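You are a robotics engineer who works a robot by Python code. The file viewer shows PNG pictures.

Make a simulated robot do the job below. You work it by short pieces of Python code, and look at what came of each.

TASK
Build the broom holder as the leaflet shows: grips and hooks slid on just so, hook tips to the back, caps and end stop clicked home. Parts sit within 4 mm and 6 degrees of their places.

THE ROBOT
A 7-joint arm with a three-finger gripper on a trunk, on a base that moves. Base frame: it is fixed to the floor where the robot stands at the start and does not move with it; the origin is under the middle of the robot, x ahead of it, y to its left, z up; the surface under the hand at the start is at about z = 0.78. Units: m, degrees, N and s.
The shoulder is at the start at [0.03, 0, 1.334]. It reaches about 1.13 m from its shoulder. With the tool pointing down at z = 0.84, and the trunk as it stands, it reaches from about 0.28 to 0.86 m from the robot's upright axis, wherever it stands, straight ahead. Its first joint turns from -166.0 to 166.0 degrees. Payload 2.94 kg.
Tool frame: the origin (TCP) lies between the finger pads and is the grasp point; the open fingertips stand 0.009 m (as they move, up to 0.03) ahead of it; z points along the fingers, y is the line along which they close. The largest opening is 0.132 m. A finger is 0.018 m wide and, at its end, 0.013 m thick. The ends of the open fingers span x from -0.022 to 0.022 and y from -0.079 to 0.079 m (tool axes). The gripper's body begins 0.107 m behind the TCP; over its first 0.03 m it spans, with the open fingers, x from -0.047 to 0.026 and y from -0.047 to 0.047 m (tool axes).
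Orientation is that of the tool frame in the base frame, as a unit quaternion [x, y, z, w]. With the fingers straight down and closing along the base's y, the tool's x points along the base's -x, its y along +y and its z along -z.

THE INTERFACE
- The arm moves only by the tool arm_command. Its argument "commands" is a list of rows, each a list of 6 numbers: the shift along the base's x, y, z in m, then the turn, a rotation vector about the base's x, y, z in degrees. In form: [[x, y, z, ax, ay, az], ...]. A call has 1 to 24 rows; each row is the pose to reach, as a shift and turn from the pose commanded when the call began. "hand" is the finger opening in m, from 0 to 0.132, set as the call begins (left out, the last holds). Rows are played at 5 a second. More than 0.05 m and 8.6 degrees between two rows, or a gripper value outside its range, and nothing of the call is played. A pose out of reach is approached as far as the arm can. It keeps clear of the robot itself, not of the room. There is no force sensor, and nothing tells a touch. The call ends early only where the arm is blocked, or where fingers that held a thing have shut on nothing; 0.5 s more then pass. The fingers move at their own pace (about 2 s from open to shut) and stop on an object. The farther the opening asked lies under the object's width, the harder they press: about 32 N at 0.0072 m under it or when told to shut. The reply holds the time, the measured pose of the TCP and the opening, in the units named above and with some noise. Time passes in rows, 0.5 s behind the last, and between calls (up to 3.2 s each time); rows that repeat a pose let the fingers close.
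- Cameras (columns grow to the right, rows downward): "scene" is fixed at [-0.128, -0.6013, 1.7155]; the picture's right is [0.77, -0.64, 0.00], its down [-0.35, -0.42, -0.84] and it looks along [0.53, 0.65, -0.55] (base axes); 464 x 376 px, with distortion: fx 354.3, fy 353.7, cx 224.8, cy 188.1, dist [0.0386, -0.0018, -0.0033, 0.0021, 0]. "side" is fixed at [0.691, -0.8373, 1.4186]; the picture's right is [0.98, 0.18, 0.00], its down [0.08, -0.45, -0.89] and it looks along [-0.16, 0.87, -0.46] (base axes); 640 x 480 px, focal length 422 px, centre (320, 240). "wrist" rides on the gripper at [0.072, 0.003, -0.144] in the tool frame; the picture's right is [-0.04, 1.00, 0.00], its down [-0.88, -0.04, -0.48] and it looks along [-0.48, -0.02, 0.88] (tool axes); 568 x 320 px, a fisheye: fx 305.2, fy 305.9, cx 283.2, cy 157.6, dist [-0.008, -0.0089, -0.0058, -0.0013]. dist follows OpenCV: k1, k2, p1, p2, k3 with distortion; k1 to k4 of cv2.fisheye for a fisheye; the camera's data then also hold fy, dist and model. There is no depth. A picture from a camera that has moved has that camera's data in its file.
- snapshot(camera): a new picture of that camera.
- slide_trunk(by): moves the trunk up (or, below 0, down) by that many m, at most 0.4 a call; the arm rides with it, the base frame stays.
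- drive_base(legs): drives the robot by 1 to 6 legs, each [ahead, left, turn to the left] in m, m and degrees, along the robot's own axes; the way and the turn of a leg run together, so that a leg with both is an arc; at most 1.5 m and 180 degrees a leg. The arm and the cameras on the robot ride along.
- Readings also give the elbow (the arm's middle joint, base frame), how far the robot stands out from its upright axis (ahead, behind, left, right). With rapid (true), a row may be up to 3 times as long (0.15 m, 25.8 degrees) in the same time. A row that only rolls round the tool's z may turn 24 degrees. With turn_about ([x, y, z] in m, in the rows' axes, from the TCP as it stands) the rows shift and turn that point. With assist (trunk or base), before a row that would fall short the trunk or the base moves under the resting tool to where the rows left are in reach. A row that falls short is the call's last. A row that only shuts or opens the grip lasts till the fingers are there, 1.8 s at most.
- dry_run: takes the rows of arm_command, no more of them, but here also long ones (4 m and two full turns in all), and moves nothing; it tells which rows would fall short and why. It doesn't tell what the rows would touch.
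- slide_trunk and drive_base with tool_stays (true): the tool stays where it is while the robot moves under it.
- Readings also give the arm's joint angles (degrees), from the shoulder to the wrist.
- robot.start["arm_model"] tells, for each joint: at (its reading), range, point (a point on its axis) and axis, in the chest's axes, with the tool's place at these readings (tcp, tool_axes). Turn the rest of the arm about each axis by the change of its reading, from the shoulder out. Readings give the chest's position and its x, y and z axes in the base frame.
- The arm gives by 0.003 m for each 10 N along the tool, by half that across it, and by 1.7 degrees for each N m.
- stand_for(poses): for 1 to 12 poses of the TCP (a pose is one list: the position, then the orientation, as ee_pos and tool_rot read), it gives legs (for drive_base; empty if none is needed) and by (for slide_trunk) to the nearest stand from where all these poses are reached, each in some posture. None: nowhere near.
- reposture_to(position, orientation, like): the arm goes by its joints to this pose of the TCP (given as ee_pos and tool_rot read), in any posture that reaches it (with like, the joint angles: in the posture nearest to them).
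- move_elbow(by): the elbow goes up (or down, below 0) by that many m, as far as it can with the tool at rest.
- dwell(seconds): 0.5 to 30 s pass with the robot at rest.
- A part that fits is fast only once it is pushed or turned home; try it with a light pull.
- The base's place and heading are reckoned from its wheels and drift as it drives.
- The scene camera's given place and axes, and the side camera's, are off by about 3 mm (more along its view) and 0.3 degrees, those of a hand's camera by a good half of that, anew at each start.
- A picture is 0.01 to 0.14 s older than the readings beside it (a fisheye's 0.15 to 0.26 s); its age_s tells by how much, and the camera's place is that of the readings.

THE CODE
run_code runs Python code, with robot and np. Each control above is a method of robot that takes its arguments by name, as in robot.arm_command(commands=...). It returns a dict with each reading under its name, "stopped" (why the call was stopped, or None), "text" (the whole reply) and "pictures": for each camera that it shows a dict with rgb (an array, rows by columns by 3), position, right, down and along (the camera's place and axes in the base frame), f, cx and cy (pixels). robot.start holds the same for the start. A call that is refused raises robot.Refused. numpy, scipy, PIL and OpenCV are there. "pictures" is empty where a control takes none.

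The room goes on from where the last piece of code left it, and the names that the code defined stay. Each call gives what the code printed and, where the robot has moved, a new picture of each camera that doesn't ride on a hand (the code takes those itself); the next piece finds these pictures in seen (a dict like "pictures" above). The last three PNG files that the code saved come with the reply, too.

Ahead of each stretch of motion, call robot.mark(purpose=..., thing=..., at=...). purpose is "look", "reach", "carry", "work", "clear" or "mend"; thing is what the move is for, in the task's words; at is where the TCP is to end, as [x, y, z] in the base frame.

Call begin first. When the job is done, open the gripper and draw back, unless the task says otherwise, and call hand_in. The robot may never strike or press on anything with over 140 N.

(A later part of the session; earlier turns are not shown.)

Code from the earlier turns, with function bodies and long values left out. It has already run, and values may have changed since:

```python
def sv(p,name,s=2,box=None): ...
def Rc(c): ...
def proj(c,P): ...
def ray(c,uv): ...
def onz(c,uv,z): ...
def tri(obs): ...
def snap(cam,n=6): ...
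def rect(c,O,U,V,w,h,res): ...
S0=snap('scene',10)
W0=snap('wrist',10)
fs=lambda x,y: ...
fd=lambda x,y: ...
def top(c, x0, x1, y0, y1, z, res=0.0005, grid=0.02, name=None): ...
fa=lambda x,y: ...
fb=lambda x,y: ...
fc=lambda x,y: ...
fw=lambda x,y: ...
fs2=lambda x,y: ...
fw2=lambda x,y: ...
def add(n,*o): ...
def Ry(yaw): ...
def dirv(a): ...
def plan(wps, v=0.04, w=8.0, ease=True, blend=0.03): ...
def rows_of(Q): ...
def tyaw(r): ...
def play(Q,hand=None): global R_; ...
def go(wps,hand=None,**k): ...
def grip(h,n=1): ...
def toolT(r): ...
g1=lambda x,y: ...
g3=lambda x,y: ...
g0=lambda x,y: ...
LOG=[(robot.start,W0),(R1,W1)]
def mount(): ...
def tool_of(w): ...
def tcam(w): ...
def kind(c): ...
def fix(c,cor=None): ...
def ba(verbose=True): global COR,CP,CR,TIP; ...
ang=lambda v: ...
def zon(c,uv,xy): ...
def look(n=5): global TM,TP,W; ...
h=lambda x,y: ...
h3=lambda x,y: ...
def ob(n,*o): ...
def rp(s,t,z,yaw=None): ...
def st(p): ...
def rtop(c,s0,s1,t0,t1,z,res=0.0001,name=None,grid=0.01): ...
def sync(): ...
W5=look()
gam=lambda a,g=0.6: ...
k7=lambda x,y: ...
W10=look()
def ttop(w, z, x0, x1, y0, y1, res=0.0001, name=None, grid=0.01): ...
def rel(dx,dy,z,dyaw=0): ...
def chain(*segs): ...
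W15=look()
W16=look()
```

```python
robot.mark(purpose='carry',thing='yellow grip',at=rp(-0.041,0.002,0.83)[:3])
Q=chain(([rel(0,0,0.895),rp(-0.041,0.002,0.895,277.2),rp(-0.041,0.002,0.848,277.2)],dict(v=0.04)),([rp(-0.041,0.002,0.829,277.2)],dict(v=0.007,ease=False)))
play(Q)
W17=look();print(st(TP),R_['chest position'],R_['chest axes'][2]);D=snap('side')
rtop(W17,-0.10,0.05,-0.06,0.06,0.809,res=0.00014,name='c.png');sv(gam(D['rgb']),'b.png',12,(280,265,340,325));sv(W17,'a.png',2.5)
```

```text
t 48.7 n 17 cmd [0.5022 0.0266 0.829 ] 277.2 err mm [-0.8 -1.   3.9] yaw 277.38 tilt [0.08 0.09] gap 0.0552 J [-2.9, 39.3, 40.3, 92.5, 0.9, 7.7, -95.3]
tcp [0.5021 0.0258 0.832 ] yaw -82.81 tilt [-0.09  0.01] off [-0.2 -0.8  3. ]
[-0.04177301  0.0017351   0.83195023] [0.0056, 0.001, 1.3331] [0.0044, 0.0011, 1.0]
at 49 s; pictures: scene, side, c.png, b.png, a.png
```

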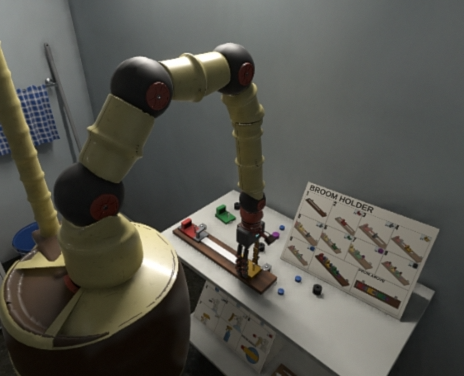

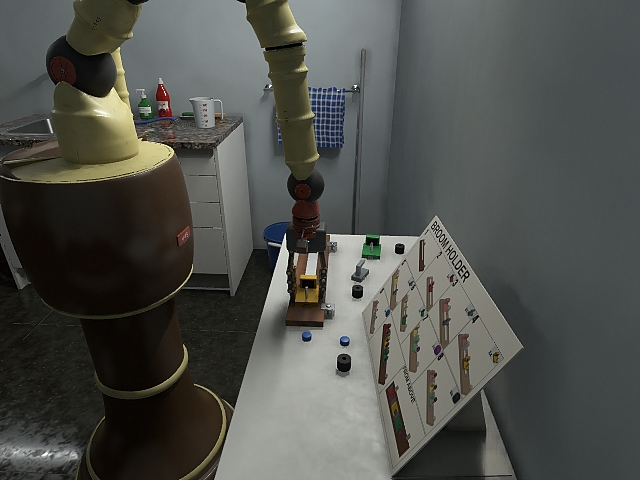

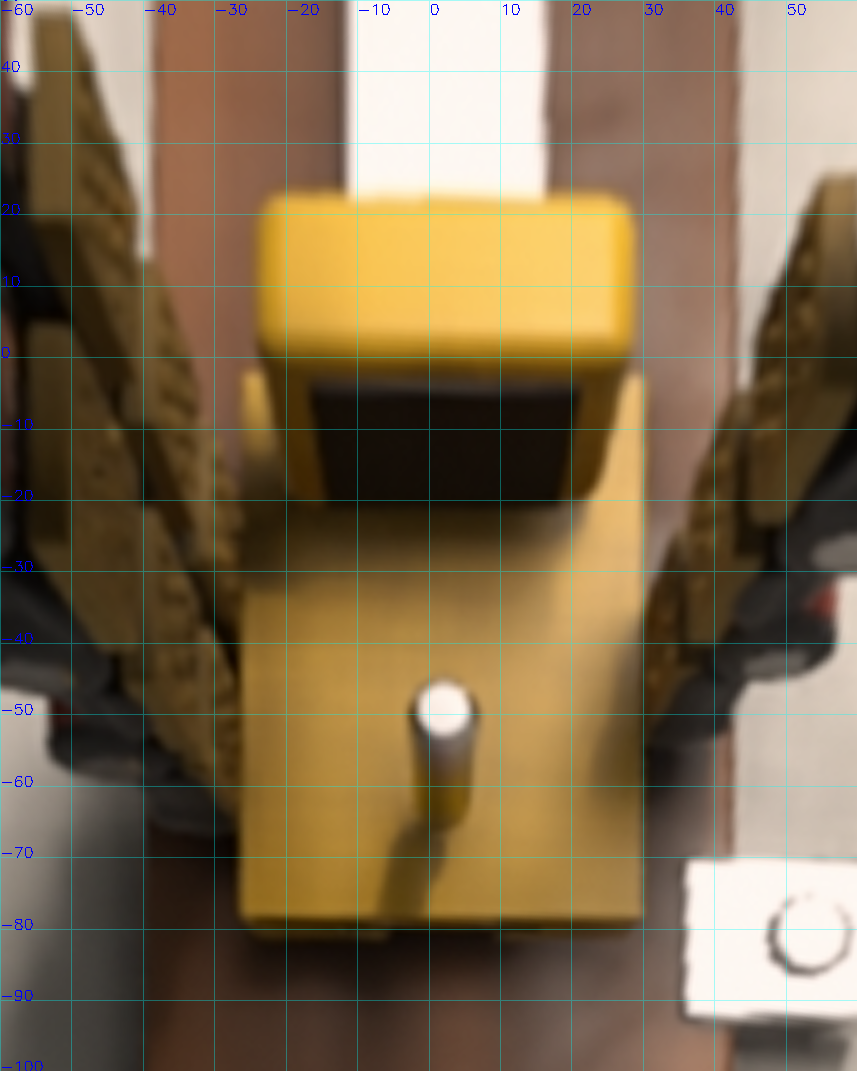

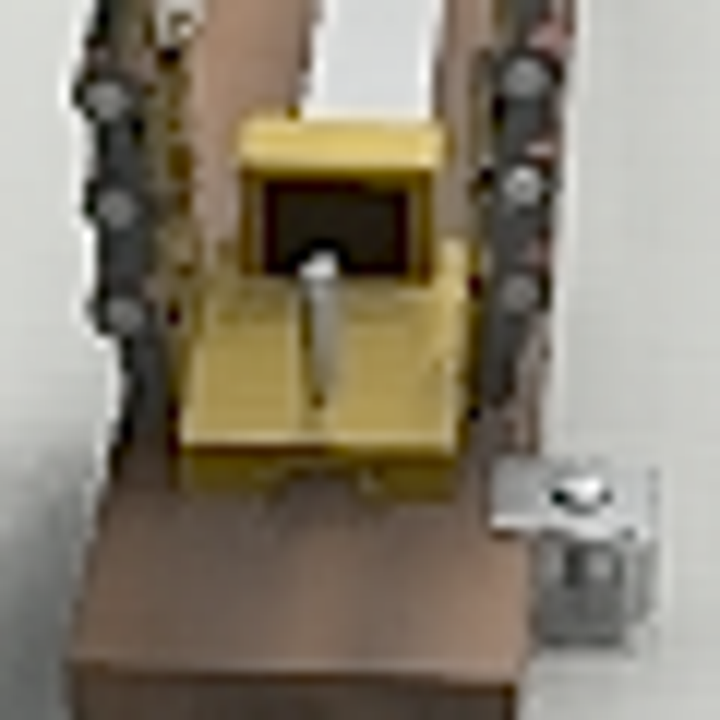

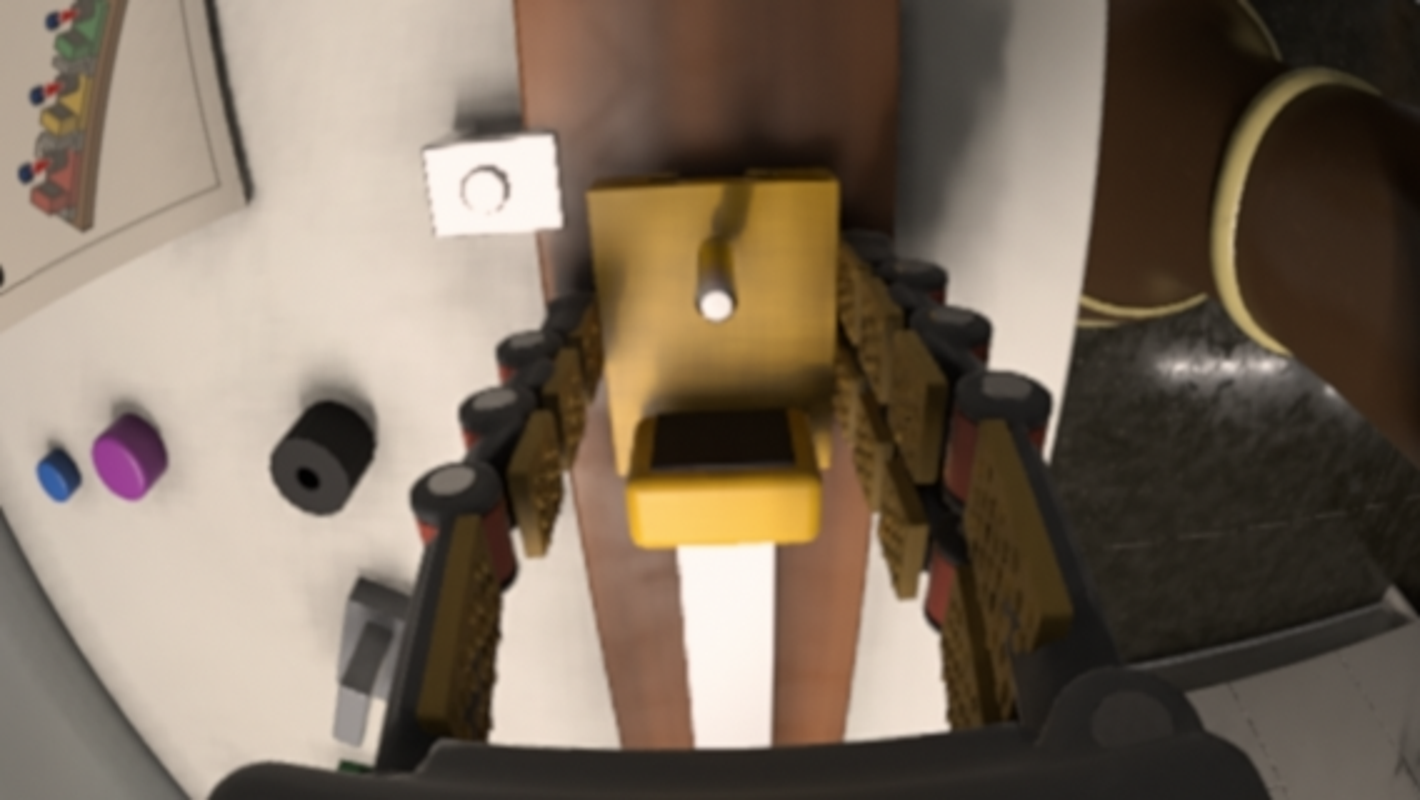

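```python
robot.mark(purpose='work',thing='yellow grip',at=rp(0.151,0.003,0.831)[:3])
play([rp(s,0.002,0.829,277.2) for s in(-0.037,-0.032,-0.027)])
look(2);lag=-0.027-(st(TP)[0]+st(R_['ee_pos'])[0])/2;print('lag',lag,R_['chest position'])
if lag<0.0035:
    play(chain(([rp(0.145,0.004,0.8295,277.1)],dict(v=0.022)),([rp(0.1525,0.004,0.8295,277.1)],dict(v=0.004,ease=False))))
W18=look();print(st(TP),R_['chest position'],R_['chest axes'][2]);S=snap('scene')
rtop(W18,0.10,0.26,-0.06,0.06,0.8105,res=0.00014,name='c.png');sv(gam(S['rgb']),'b.png',14,(170,205,240,265))
```

```text
t 49.5 n 3 cmd [0.5004 0.0405 0.829 ] 277.2 err mm [-0.7 -3.1  3.3] yaw 277.46 tilt [-0.01  0.16] gap 0.0552 J [-4.6, 39.3, 40.3, 92.7, 0.8, 7.5, -93.7]
tcp [0.4999 0.04   0.8328] yaw -82.62 tilt [-0.02  0.1 ] off [-0.5 -0.5  3.8]
lag 0.0016910135998596011 [0.0057, 0.0011, 1.3331]
t 52.1 n 12 cmd [0.4795 0.2188 0.8295] 277.1 err mm [-2.1 -6.6  2.4] yaw 276.89 tilt [-0.08 -0.09] gap 0.0552 J [-25.6, 41.0, 38.8, 89.7, -0.8, 10.4, -70.7]
tcp [0.4784 0.2131 0.832 ] yaw -83.02 tilt [-0.03 -0.07] off [-1.1 -5.7  2.5]
[0.14702723 0.00220063 0.83203578] [0.0062, 0.0005, 1.3341] [0.0049, 0.0005, 1.0]
at 52 s; pictures: scene, side, c.png, b.png
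```

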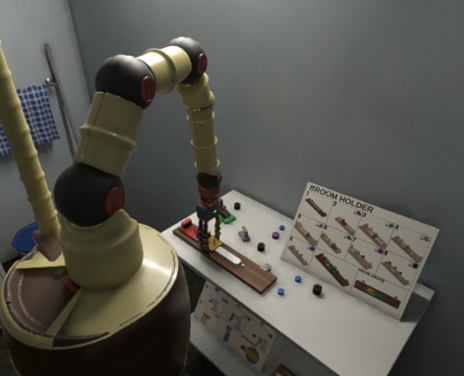

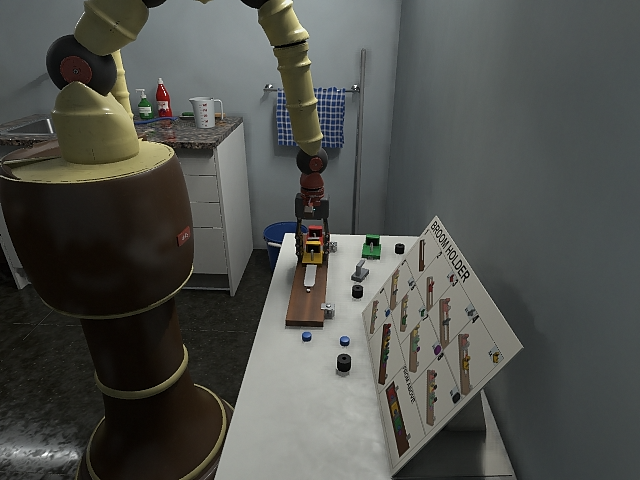

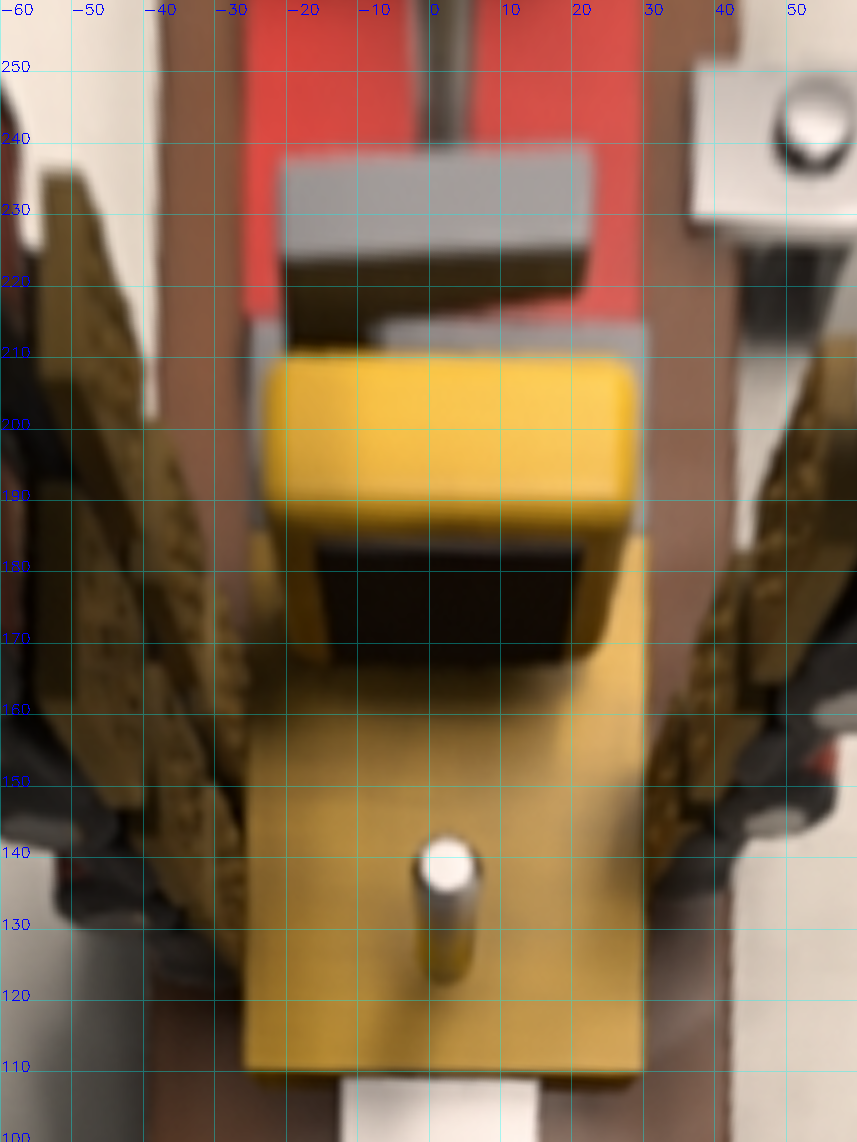

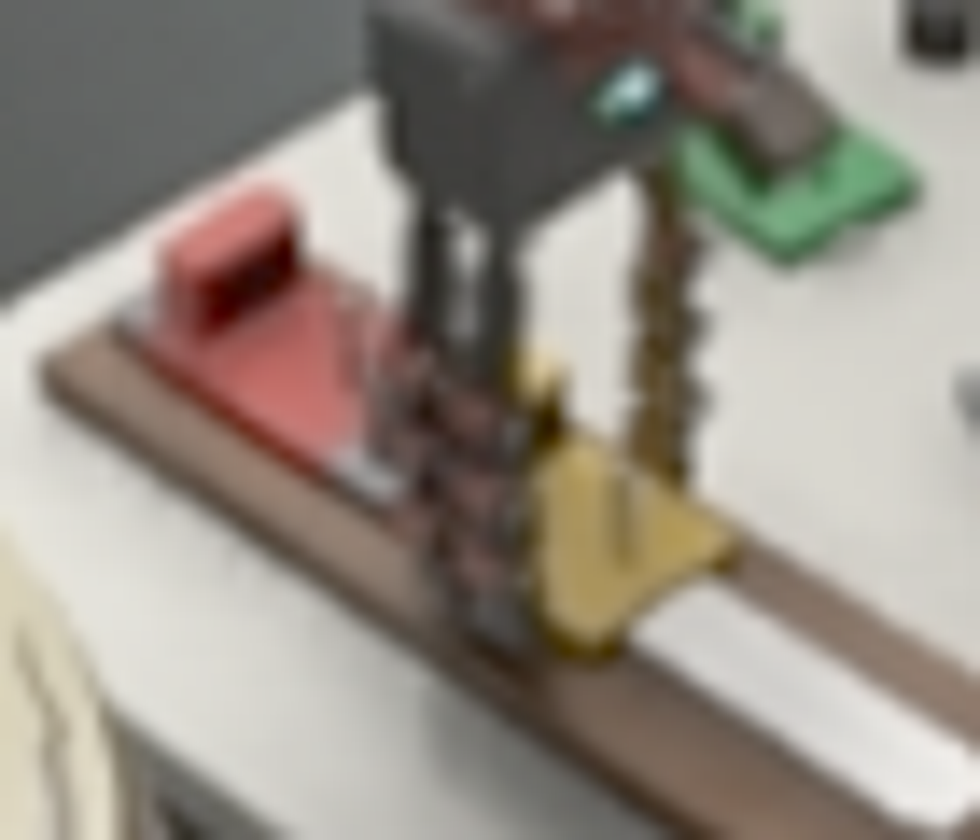

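```python
robot.mark(purpose='clear',thing='yellow grip',at=rp(0.149,0.003,0.89)[:3])
play([rp(0.1495,0.004,0.8305,277.1)],hand=0.070)
robot.mark(purpose='reach',thing='second hook',at=[0.618,0.181,0.813])
go([rp(0.1495,0.004,0.905,277.1),[0.617,0.181,0.90,339],[0.6185,0.181,0.865,339]],v=0.04,w=8.4,blend=0.02)
W19=look();print(R_['chest position'],R_['chest axes'][2])
sv(W19,'a.png',2.5);ttop(W19,TP[2]-0.793,-0.04,0.04,-0.05,0.05,name='b.png')
```

```text
t 53.1 n 1 cmd [0.4798 0.2158 0.8305] 277.1 err mm [-1.7 -1.3  3.1] yaw 276.97 tilt [-0.15 -0.17] gap 0.0703 J [-25.6, 41.0, 38.8, 89.7, -0.8, 10.3, -70.7]
t 55.9 n 12 cmd [0.6185 0.181  0.865 ] 339.0 err mm [-1.2 -2.3  2.4] yaw 339.27 tilt [-0.27 -0.18] gap 0.0703 J [-17.0, 47.1, 30.3, 76.8, -0.2, 25.7, -142.1]
tcp [0.6158 0.1808 0.8676] yaw -20.79 tilt [-0.28 -0.21] off [-2.7 -0.2  2.6]
[0.008, 0.0038, 1.3331] [0.0058, 0.0026, 1.0]
at 56 s; pictures: scene, side, a.png, b.png
```

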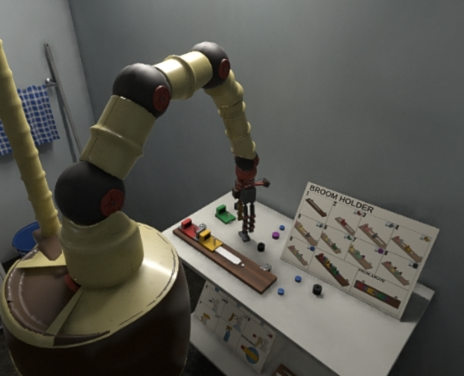

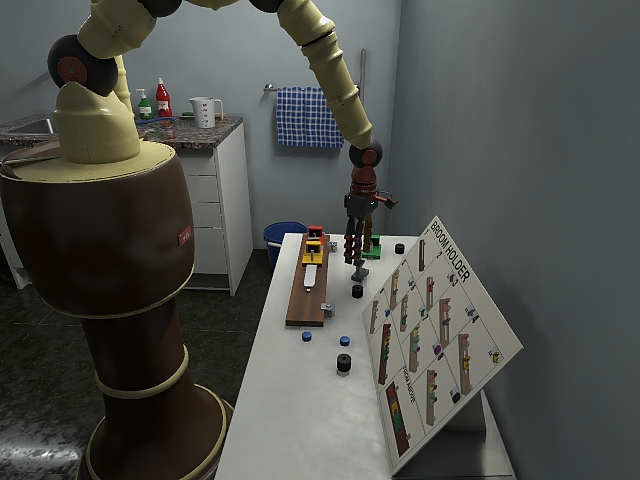

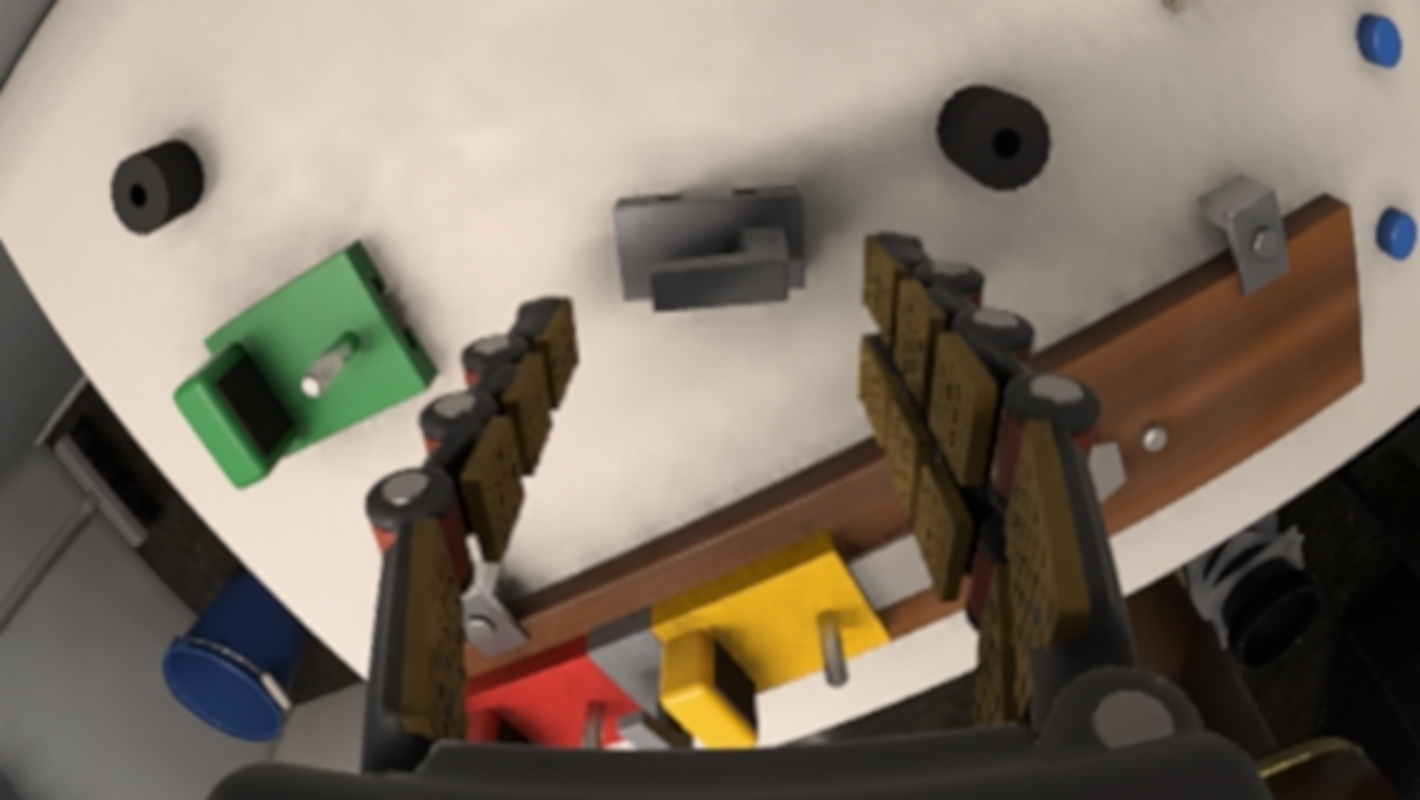

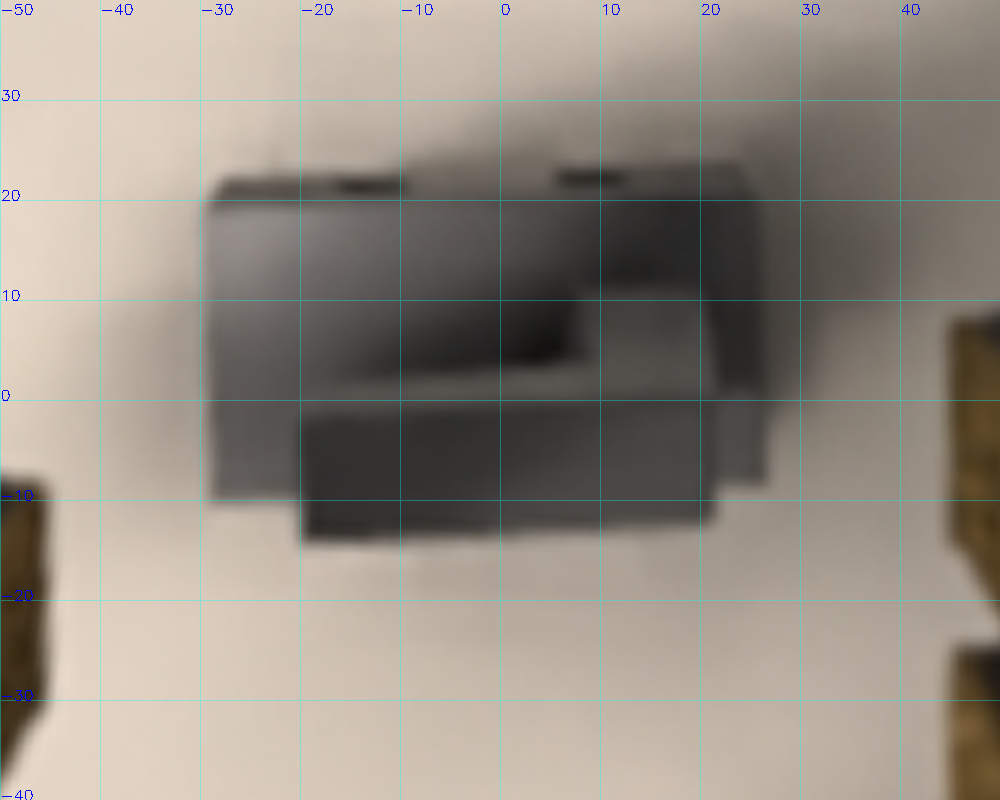

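```python
go([rel(0.0052,-0.0014,0.812,1.6)],v=0.02)
grip(0.046,1)
W20=look();print(R_['chest position'],R_['chest axes'][2])
ttop(W20,TP[2]-0.793,-0.04,0.04,-0.05,0.05,name='b.png')
```

```text
t 57.3 n 5 cmd [0.6239 0.1804 0.812 ] 340.6 err mm [-1.7 -2.4  1.1] yaw 340.55 tilt [-0.25 -0.07] gap 0.0703 J [-16.7, 53.9, 30.4, 71.7, 0.1, 23.9, -143.8]
t 58.5 n 1 cmd [0.6239 0.1804 0.812 ] 340.6 err mm [-1.7 -2.3  0.9] yaw 341.0 tilt [-0.36 -0.06] gap 0.0555 J [-16.8, 54.0, 30.3, 71.6, 0.0, 24.0, -144.2]
tcp [0.6217 0.1803 0.8127] yaw -19.0 tilt [-0.3  -0.17] off [-2.1 -0.1  0.7]
[0.0082, 0.0037, 1.3331] [0.006, 0.0025, 1.0]
at 59 s; pictures: scene, side, b.png
```

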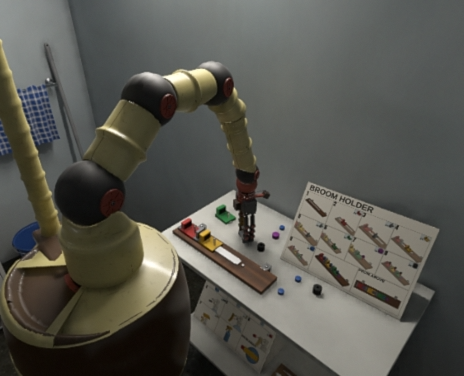

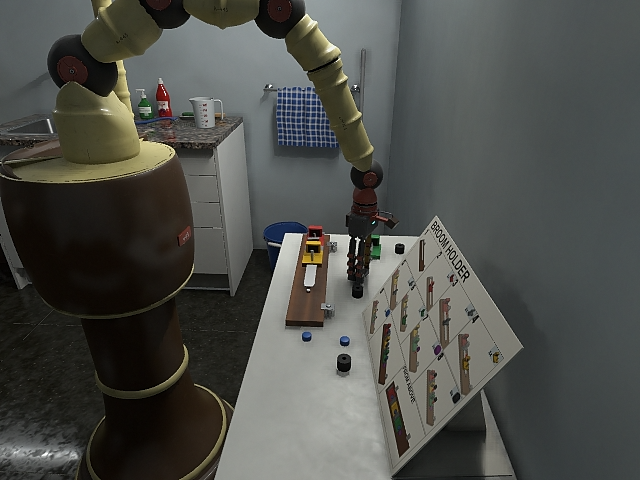

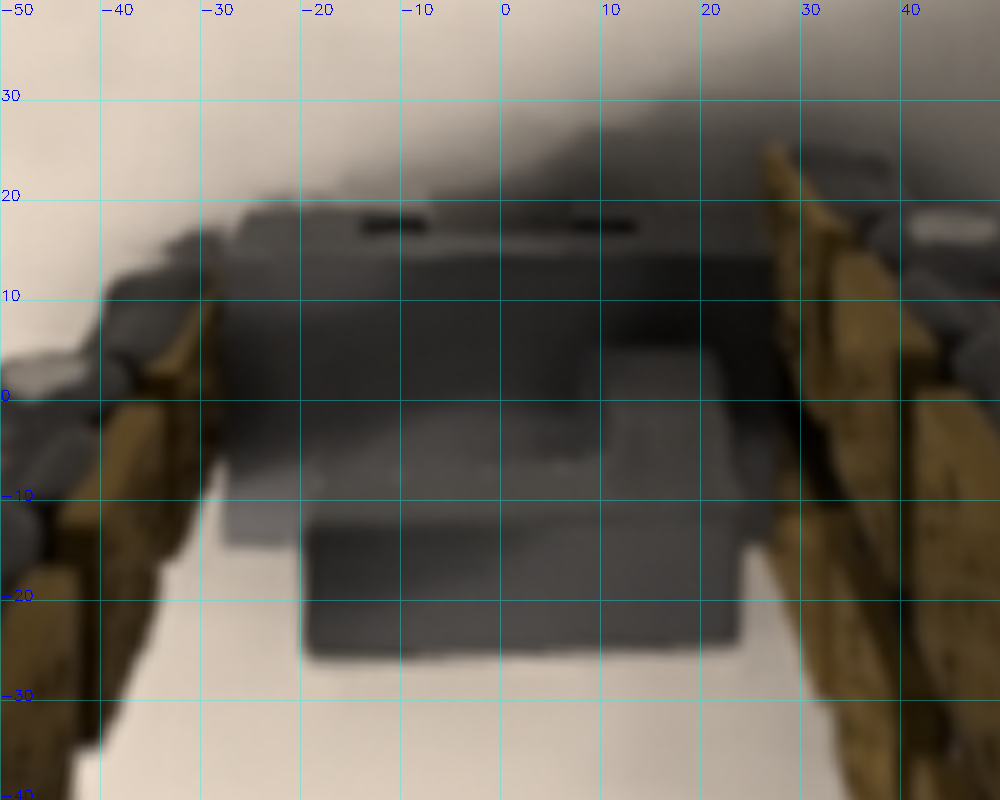

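```python
robot.mark(purpose='carry',thing='second hook',at=rp(-0.019,0.002,0.83)[:3])
Q=chain(([rel(0,0,0.885),rp(-0.019,0.002,0.885,277.2),rp(-0.019,0.002,0.847,277.2)],dict(v=0.04)),([rp(-0.019,0.002,0.828,277.2)],dict(v=0.007,ease=False)))
play(Q)
W21=look();print(st(TP),R_['chest position'],R_['chest axes'][2])
rtop(W21,-0.06,0.07,-0.06,0.06,0.810,res=0.00014,name='c.png')
```

```text
t 61.9 n 15 cmd [0.4994 0.0484 0.828 ] 277.2 err mm [-0.  -0.1  2.9] yaw 277.54 tilt [-0.24 -0.1 ] gap 0.0555 J [-5.8, 39.5, 40.1, 92.6, -0.7, 7.7, -90.9]
tcp [0.4982 0.0491 0.8313] yaw -82.63 tilt [-0.14 -0.17] off [-1.2  0.7  3.3]
[-0.01814209  0.00089417  0.83132933] [0.0067, 0.0019, 1.3326] [0.0049, 0.0012, 1.0]
at 62 s; pictures: scene, side, c.png
```

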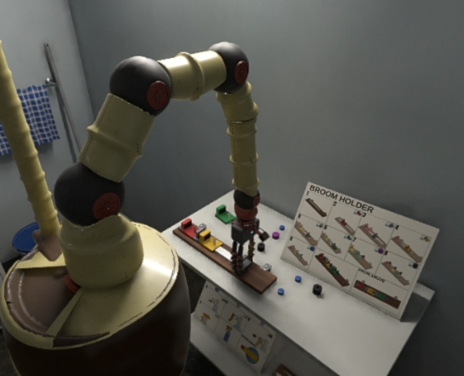

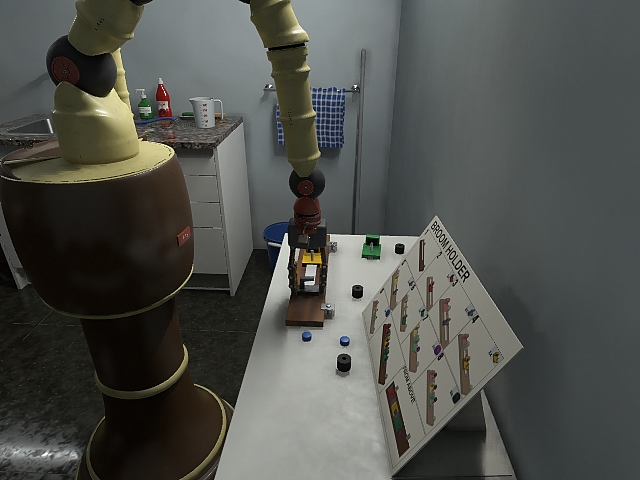

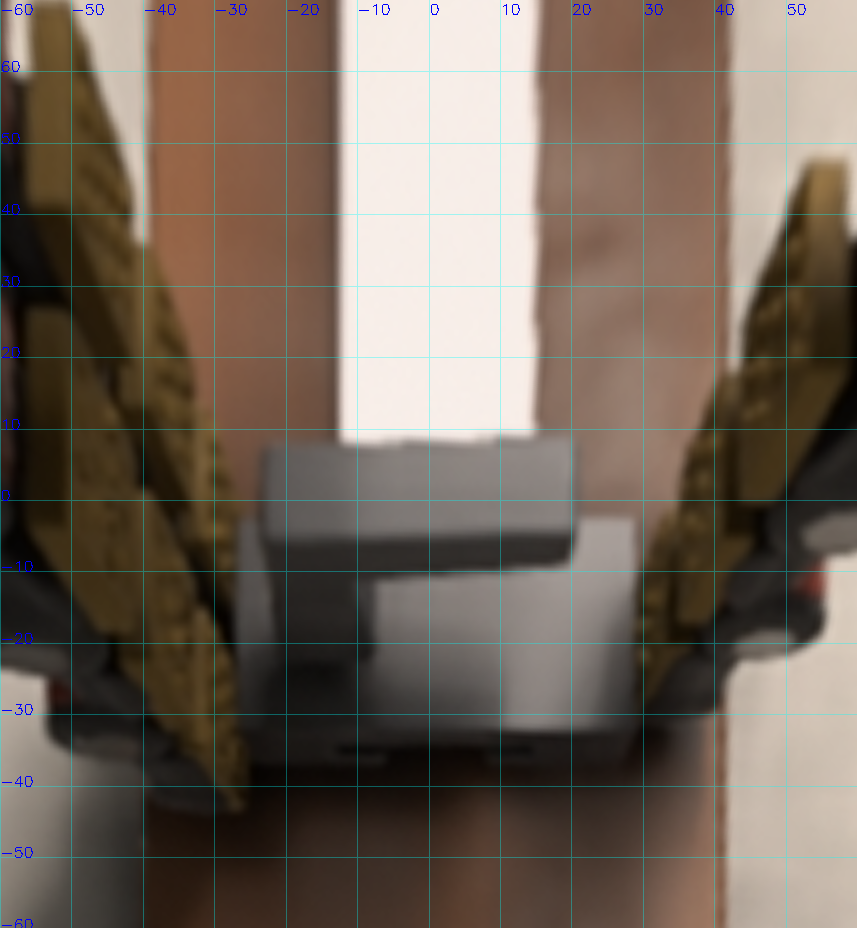

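```python
robot.mark(purpose='work',thing='second hook',at=rp(0.095,0.001,0.83)[:3])
play([rp(s,0.002,0.828,277.1) for s in(-0.015,-0.010,-0.005)])
look(2);lag=-0.005-(st(TP)[0]+st(R_['ee_pos'])[0])/2;print('lag',lag,R_['chest position'])
if lag<0.0035:
    play(chain(([rp(0.084,0.0005,0.8285,277.3)],dict(v=0.022)),([rp(0.098,0.0005,0.8285,277.3)],dict(v=0.005,ease=False))))
W22=look();print(st(TP),R_['chest position'],R_['chest axes'][2])
rtop(W22,0.06,0.19,-0.06,0.06,0.8105,res=0.00013,name='c.png')
```

```text
t 62.7 n 3 cmd [0.4976 0.0623 0.828 ] 277.1 err mm [-0.8 -0.3  2.7] yaw 277.7 tilt [-0.24 -0.1 ] gap 0.0555 J [-7.5, 39.6, 40.1, 92.6, -1.1, 7.7, -88.9]
tcp [0.497  0.0633 0.8302] yaw -82.63 tilt [-0.27 -0.25] off [-0.6  1.   2.2]
lag -0.00044512322652201074 [0.0064, 0.0023, 1.3326]
t 64.9 n 10 cmd [0.483  0.1643 0.8285] 277.3 err mm [ 0.4 -4.6  2.3] yaw 277.22 tilt [ 0.18 -0.31] gap 0.0555 J [-19.6, 39.9, 39.9, 91.4, -2.0, 8.4, -75.7]
tcp [0.4833 0.1599 0.8305] yaw -82.97 tilt [ 0.11 -0.22] off [ 0.3 -4.3  2. ]
[9.36618396e-02 2.67577995e-04 8.30535067e-01] [0.007, 0.002, 1.3326] [0.005, 0.0013, 1.0]
at 65 s; pictures: scene, side, c.png
```

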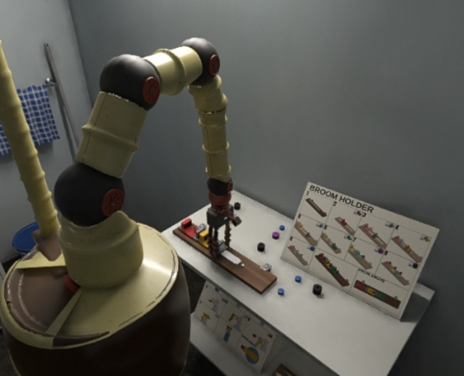

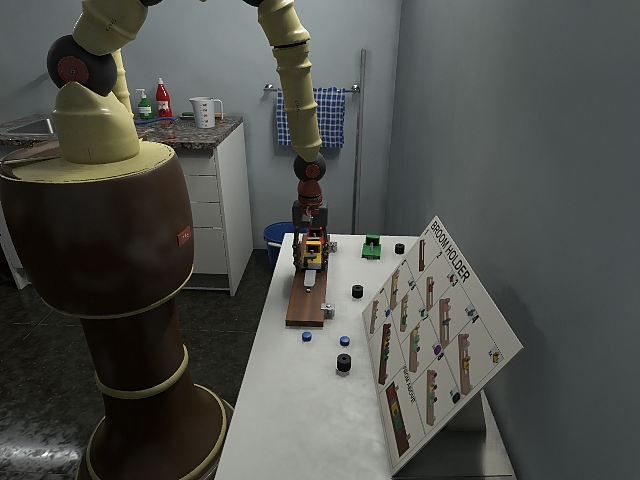

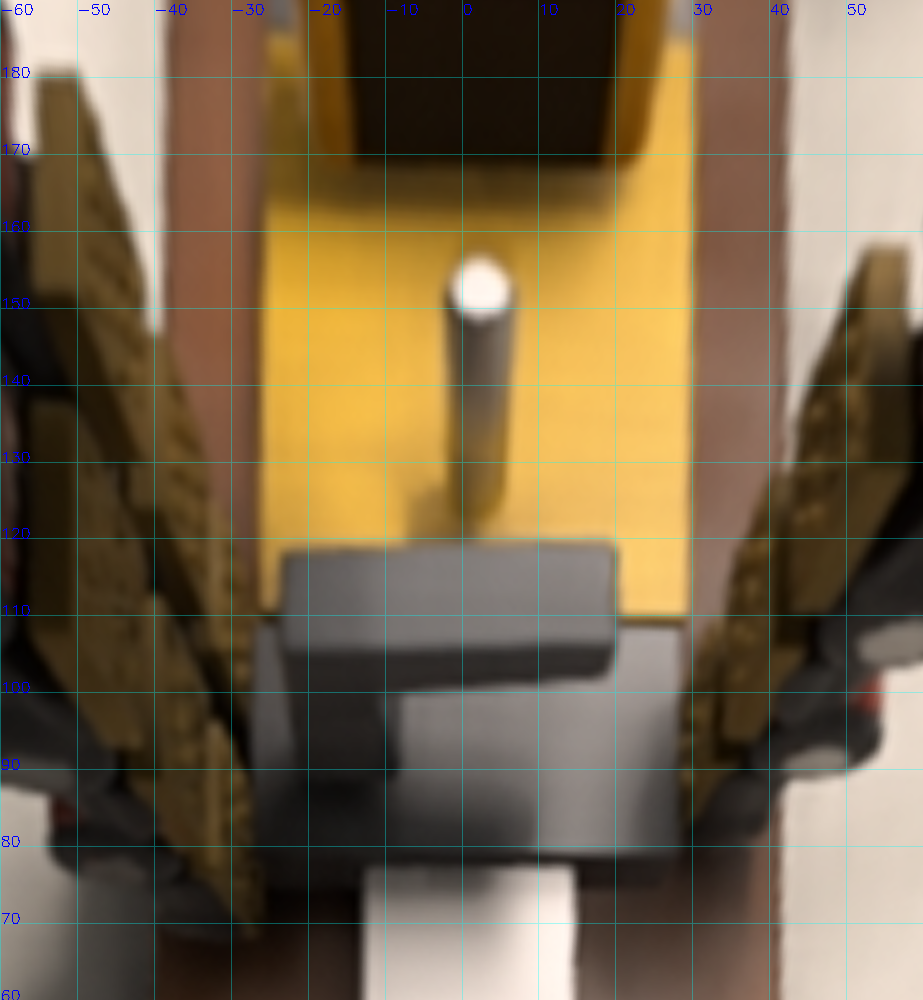

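```python
robot.mark(purpose='clear',thing='second hook',at=rp(0.096,0.001,0.89)[:3])
play([rp(0.096,0.0008,0.8295,277.3)],hand=0.070)
robot.mark(purpose='reach',thing='green grip',at=[0.643,0.326,0.813])
go([rp(0.096,0.0008,0.91,277.3),[0.643,0.325,0.905,270],[0.644,0.326,0.865,270]],v=0.04,w=8.4,blend=0.02)
W23=look();print(R_['chest position'],R_['chest axes'][2])
sv(W23,'a.png',2.5);ttop(W23,TP[2]-0.793,-0.05,0.05,-0.05,0.05,name='b.png')
```

```text
t 65.9 n 1 cmd [0.4835 0.1623 0.8295] 277.3 err mm [-0.5 -0.8  0. ] yaw 277.7 tilt [-0.14 -0.33] gap 0.0702 J [-19.7, 40.0, 39.9, 91.3, -1.6, 8.5, -76.4]
t 68.5 n 11 cmd [0.644 0.326 0.865] 270.0 err mm [-1.4  0.4  1.3] yaw 270.41 tilt [-0.32 -0.16] gap 0.0702 J [-28.0, 56.7, 23.7, 64.2, 0.1, 35.4, -62.5]
tcp [0.6427 0.3272 0.8667] yaw -89.7 tilt [-0.34 -0.24] off [-1.3  1.2  1.7]
[0.009, 0.0055, 1.3335] [0.006, 0.0037, 1.0]
at 68 s; pictures: scene, side, a.png, b.png
```

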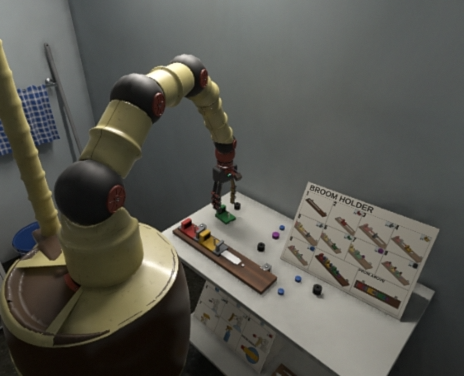

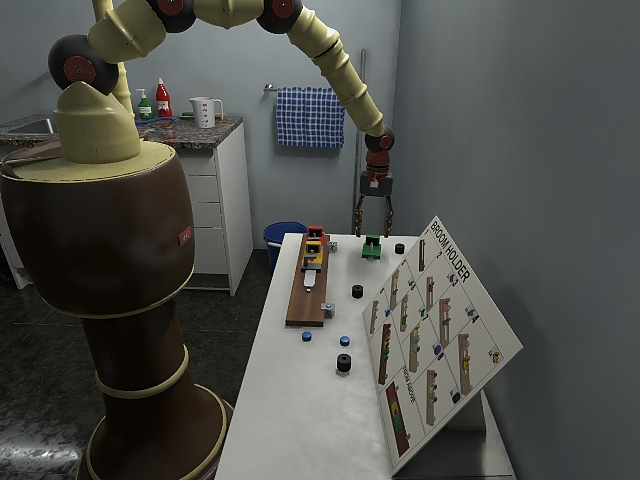

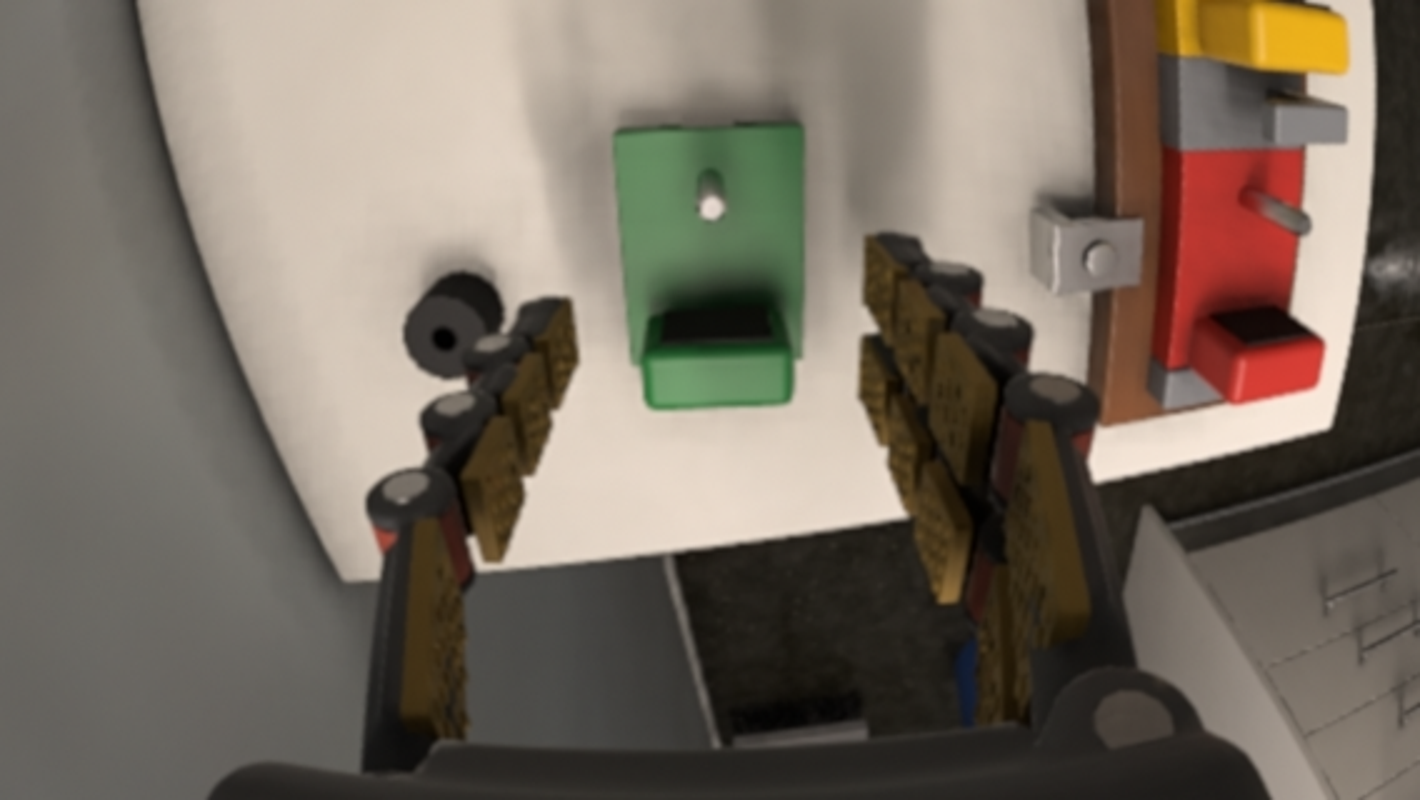

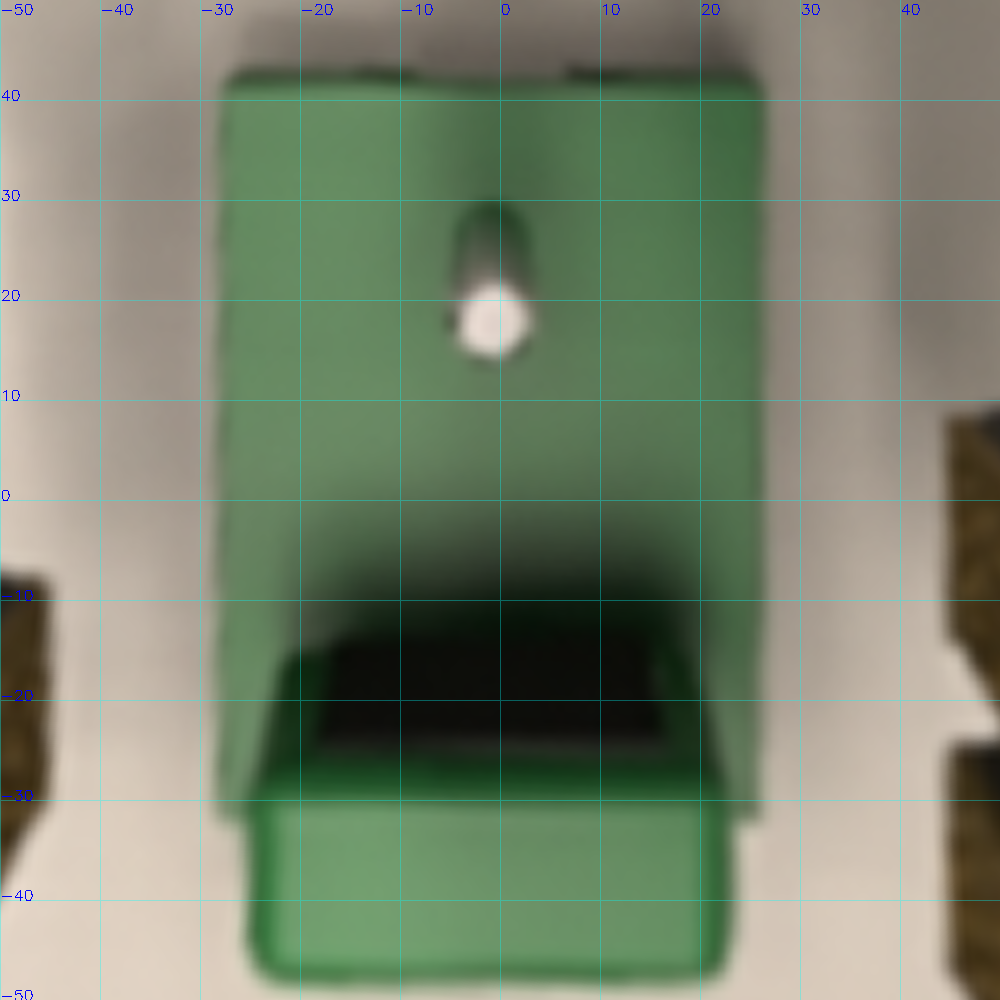

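```python
ps=[robot.snapshot(camera='wrist') for _ in range(8)]
print([p['pictures']['wrist']['age_s'] for p in ps],[w['age_s'] for r,w in LOG])
print([round(np.abs(p['pictures']['wrist']['rgb'].astype(int)-W23['rgb']).mean(),2) for p in ps],ps[0]['pictures']['wrist']['position'],W23['position'],ps[0]['taken'])
Wx=snap('wrist');ttop(Wx,TP[2]-0.793,-0.05,0.05,-0.05,0.05,name='b.png')
```

```text
[0.216, 0.216, 0.216, 0.216, 0.216, 0.216, 0.216, 0.216] [0.211, 0.204, 0.232, 0.228, 0.216, 0.213, 0.226, 0.232, 0.21, 0.224, 0.223, 0.218, 0.215, 0.23, 0.227, 0.219, 0.233, 0.234, 0.209, 0.213, 0.227, 0.219, 0.223, 0.231, 0.204, 0.218, 0.211, 0.216]
[np.float64(0.76), np.float64(6.84), np.float64(9.53), np.float64(10.25), np.float64(1.57), np.float64(11.84), np.float64(3.67), np.float64(1.01)] [0.641  0.2548 1.0109] [0.641  0.2548 1.0109]
at 68 s; pictures: b.png
```

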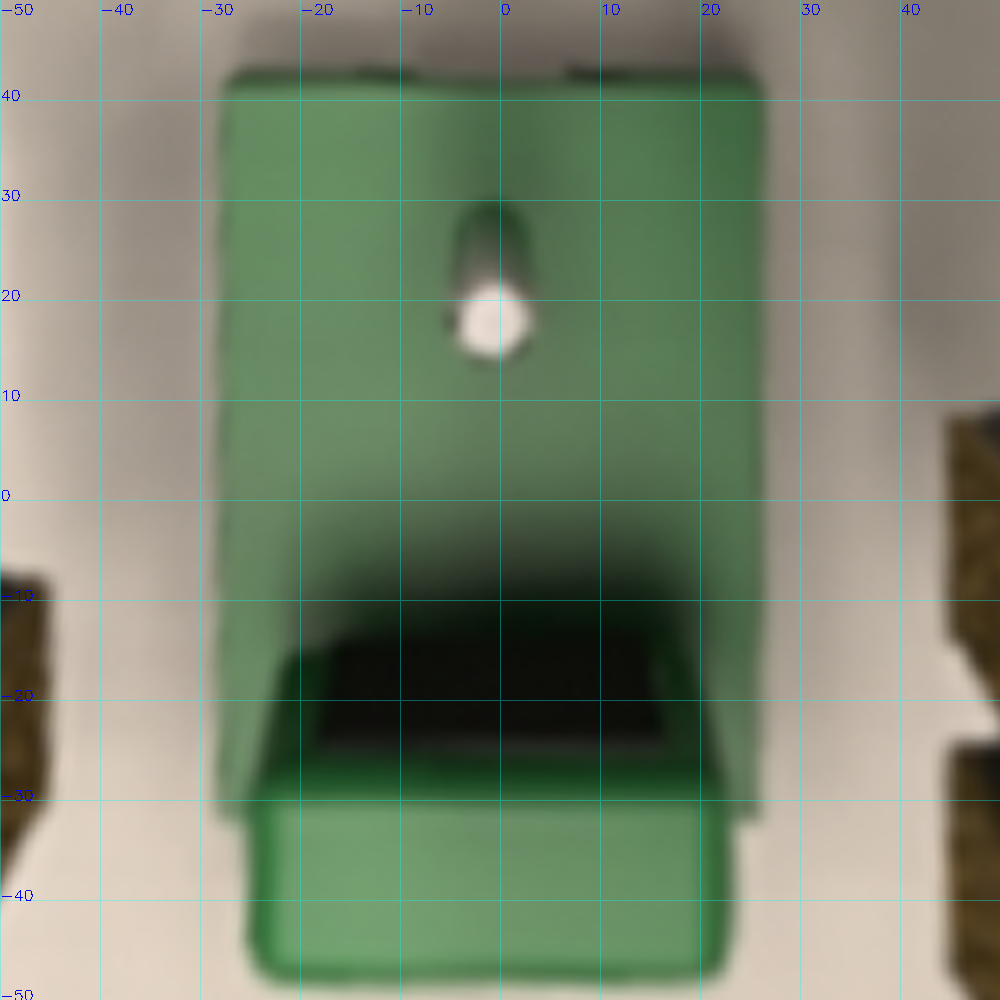

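```python
go([rel(0.0042,-0.0008,0.812,-0.2)],v=0.02)
grip(0.046,1)
W24=look();print(R_['chest position'],R_['chest axes'][2])
ttop(W24,TP[2]-0.793,-0.05,0.05,-0.05,0.05,name='b.png')
```

```text
t 69.9 n 5 cmd [0.6448 0.3218 0.812 ] 269.8 err mm [-2.5 -0.4  2.1] yaw 270.0 tilt [-0.16  0.16] gap 0.0702 J [-27.5, 62.4, 24.0, 60.4, 0.4, 32.8, -62.8]
t 70.8 n 1 cmd [0.6448 0.3218 0.812 ] 269.8 err mm [-2.3 -0.6  0.8] yaw 270.0 tilt [-0.24  0.08] gap 0.056 J [-27.6, 62.5, 24.0, 60.4, 0.4, 32.9, -62.7]
tcp [0.6424 0.3224 0.813 ] yaw -90.19 tilt [-0.21  0.02] off [-2.4  0.6  1. ]
[0.0089, 0.0055, 1.3335] [0.006, 0.0038, 1.0]
at 71 s; pictures: scene, side, b.png
```

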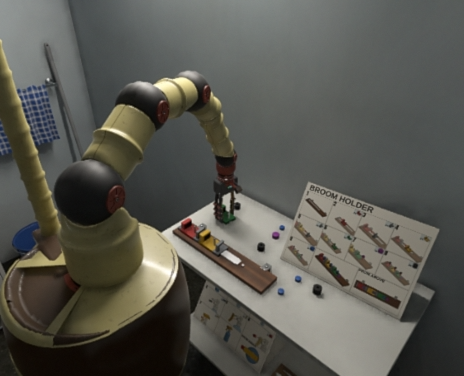

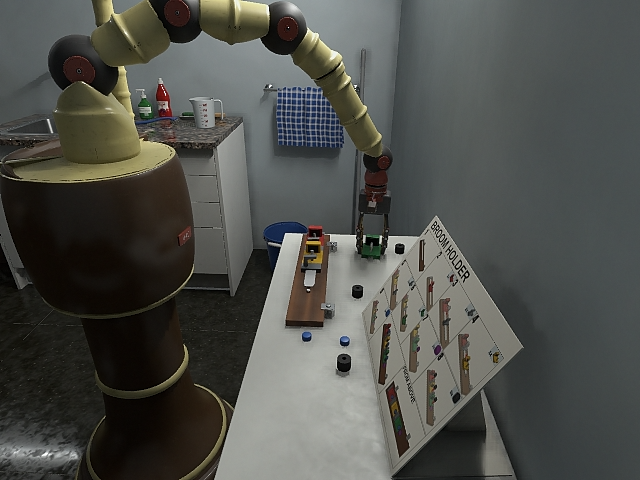

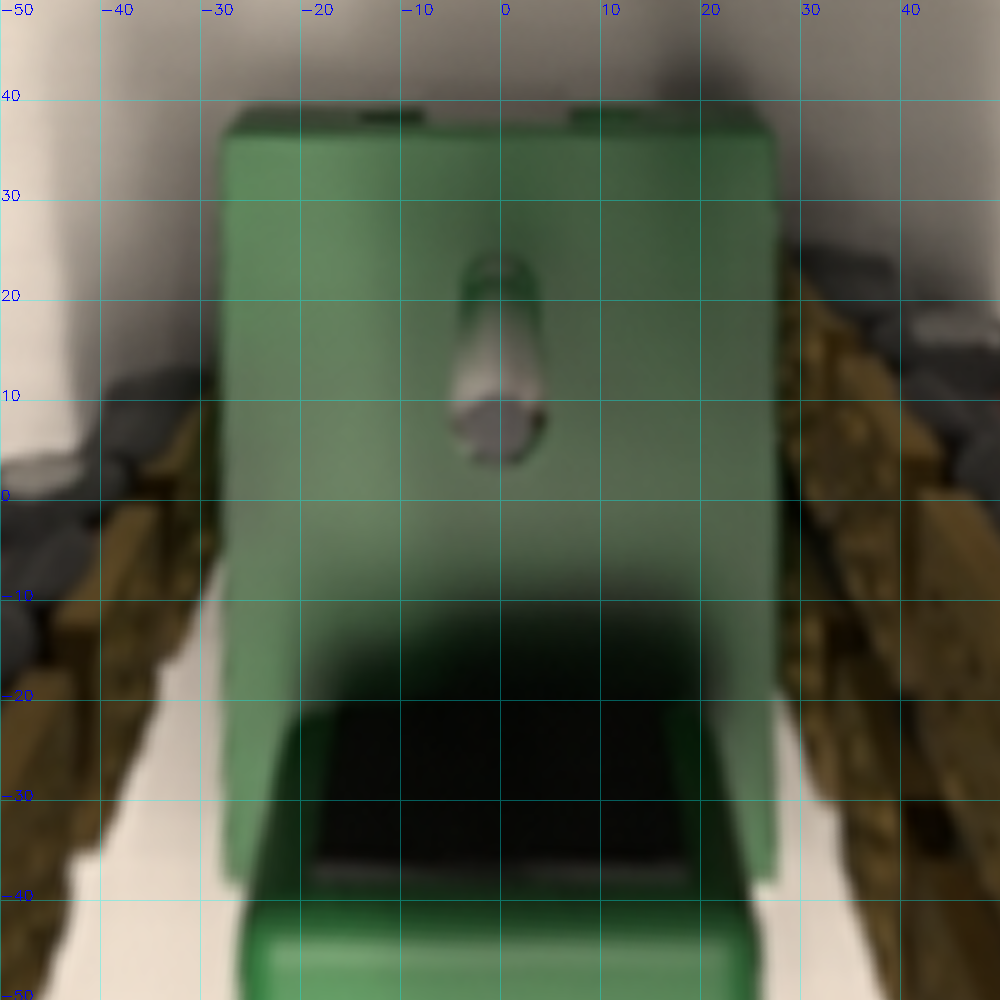

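```python
robot.mark(purpose='carry',thing='green grip',at=rp(-0.043,0.002,0.83)[:3])
Q=chain(([rel(0,0,0.895),rp(-0.043,0.002,0.895,277.2),rp(-0.043,0.002,0.847,277.2)],dict(v=0.04)),([rp(-0.043,0.002,0.8282,277.2)],dict(v=0.007,ease=False)))
play(Q)
W25=look();print(st(TP),R_['chest position'],R_['chest axes'][2])
rtop(W25,-0.10,0.05,-0.06,0.06,0.810,res=0.00015,name='c.png')
```

```text
t 74.3 n 16 cmd [0.5025 0.0246 0.8282] 277.2 err mm [-1.6 -1.3  2.7] yaw 277.38 tilt [-0.24 -0.1 ] gap 0.056 J [-2.8, 38.4, 42.2, 91.1, 0.1, 8.2, -94.8]
tcp [0.5007 0.025  0.8309] yaw -82.66 tilt [-0.12 -0.03] off [-1.8  0.4  2.7]
[-4.24054559e-02  2.86782974e-04  8.30904992e-01] [0.007, 0.0019, 1.3334] [0.0049, 0.0012, 1.0]
at 74 s; pictures: scene, side, c.png
```

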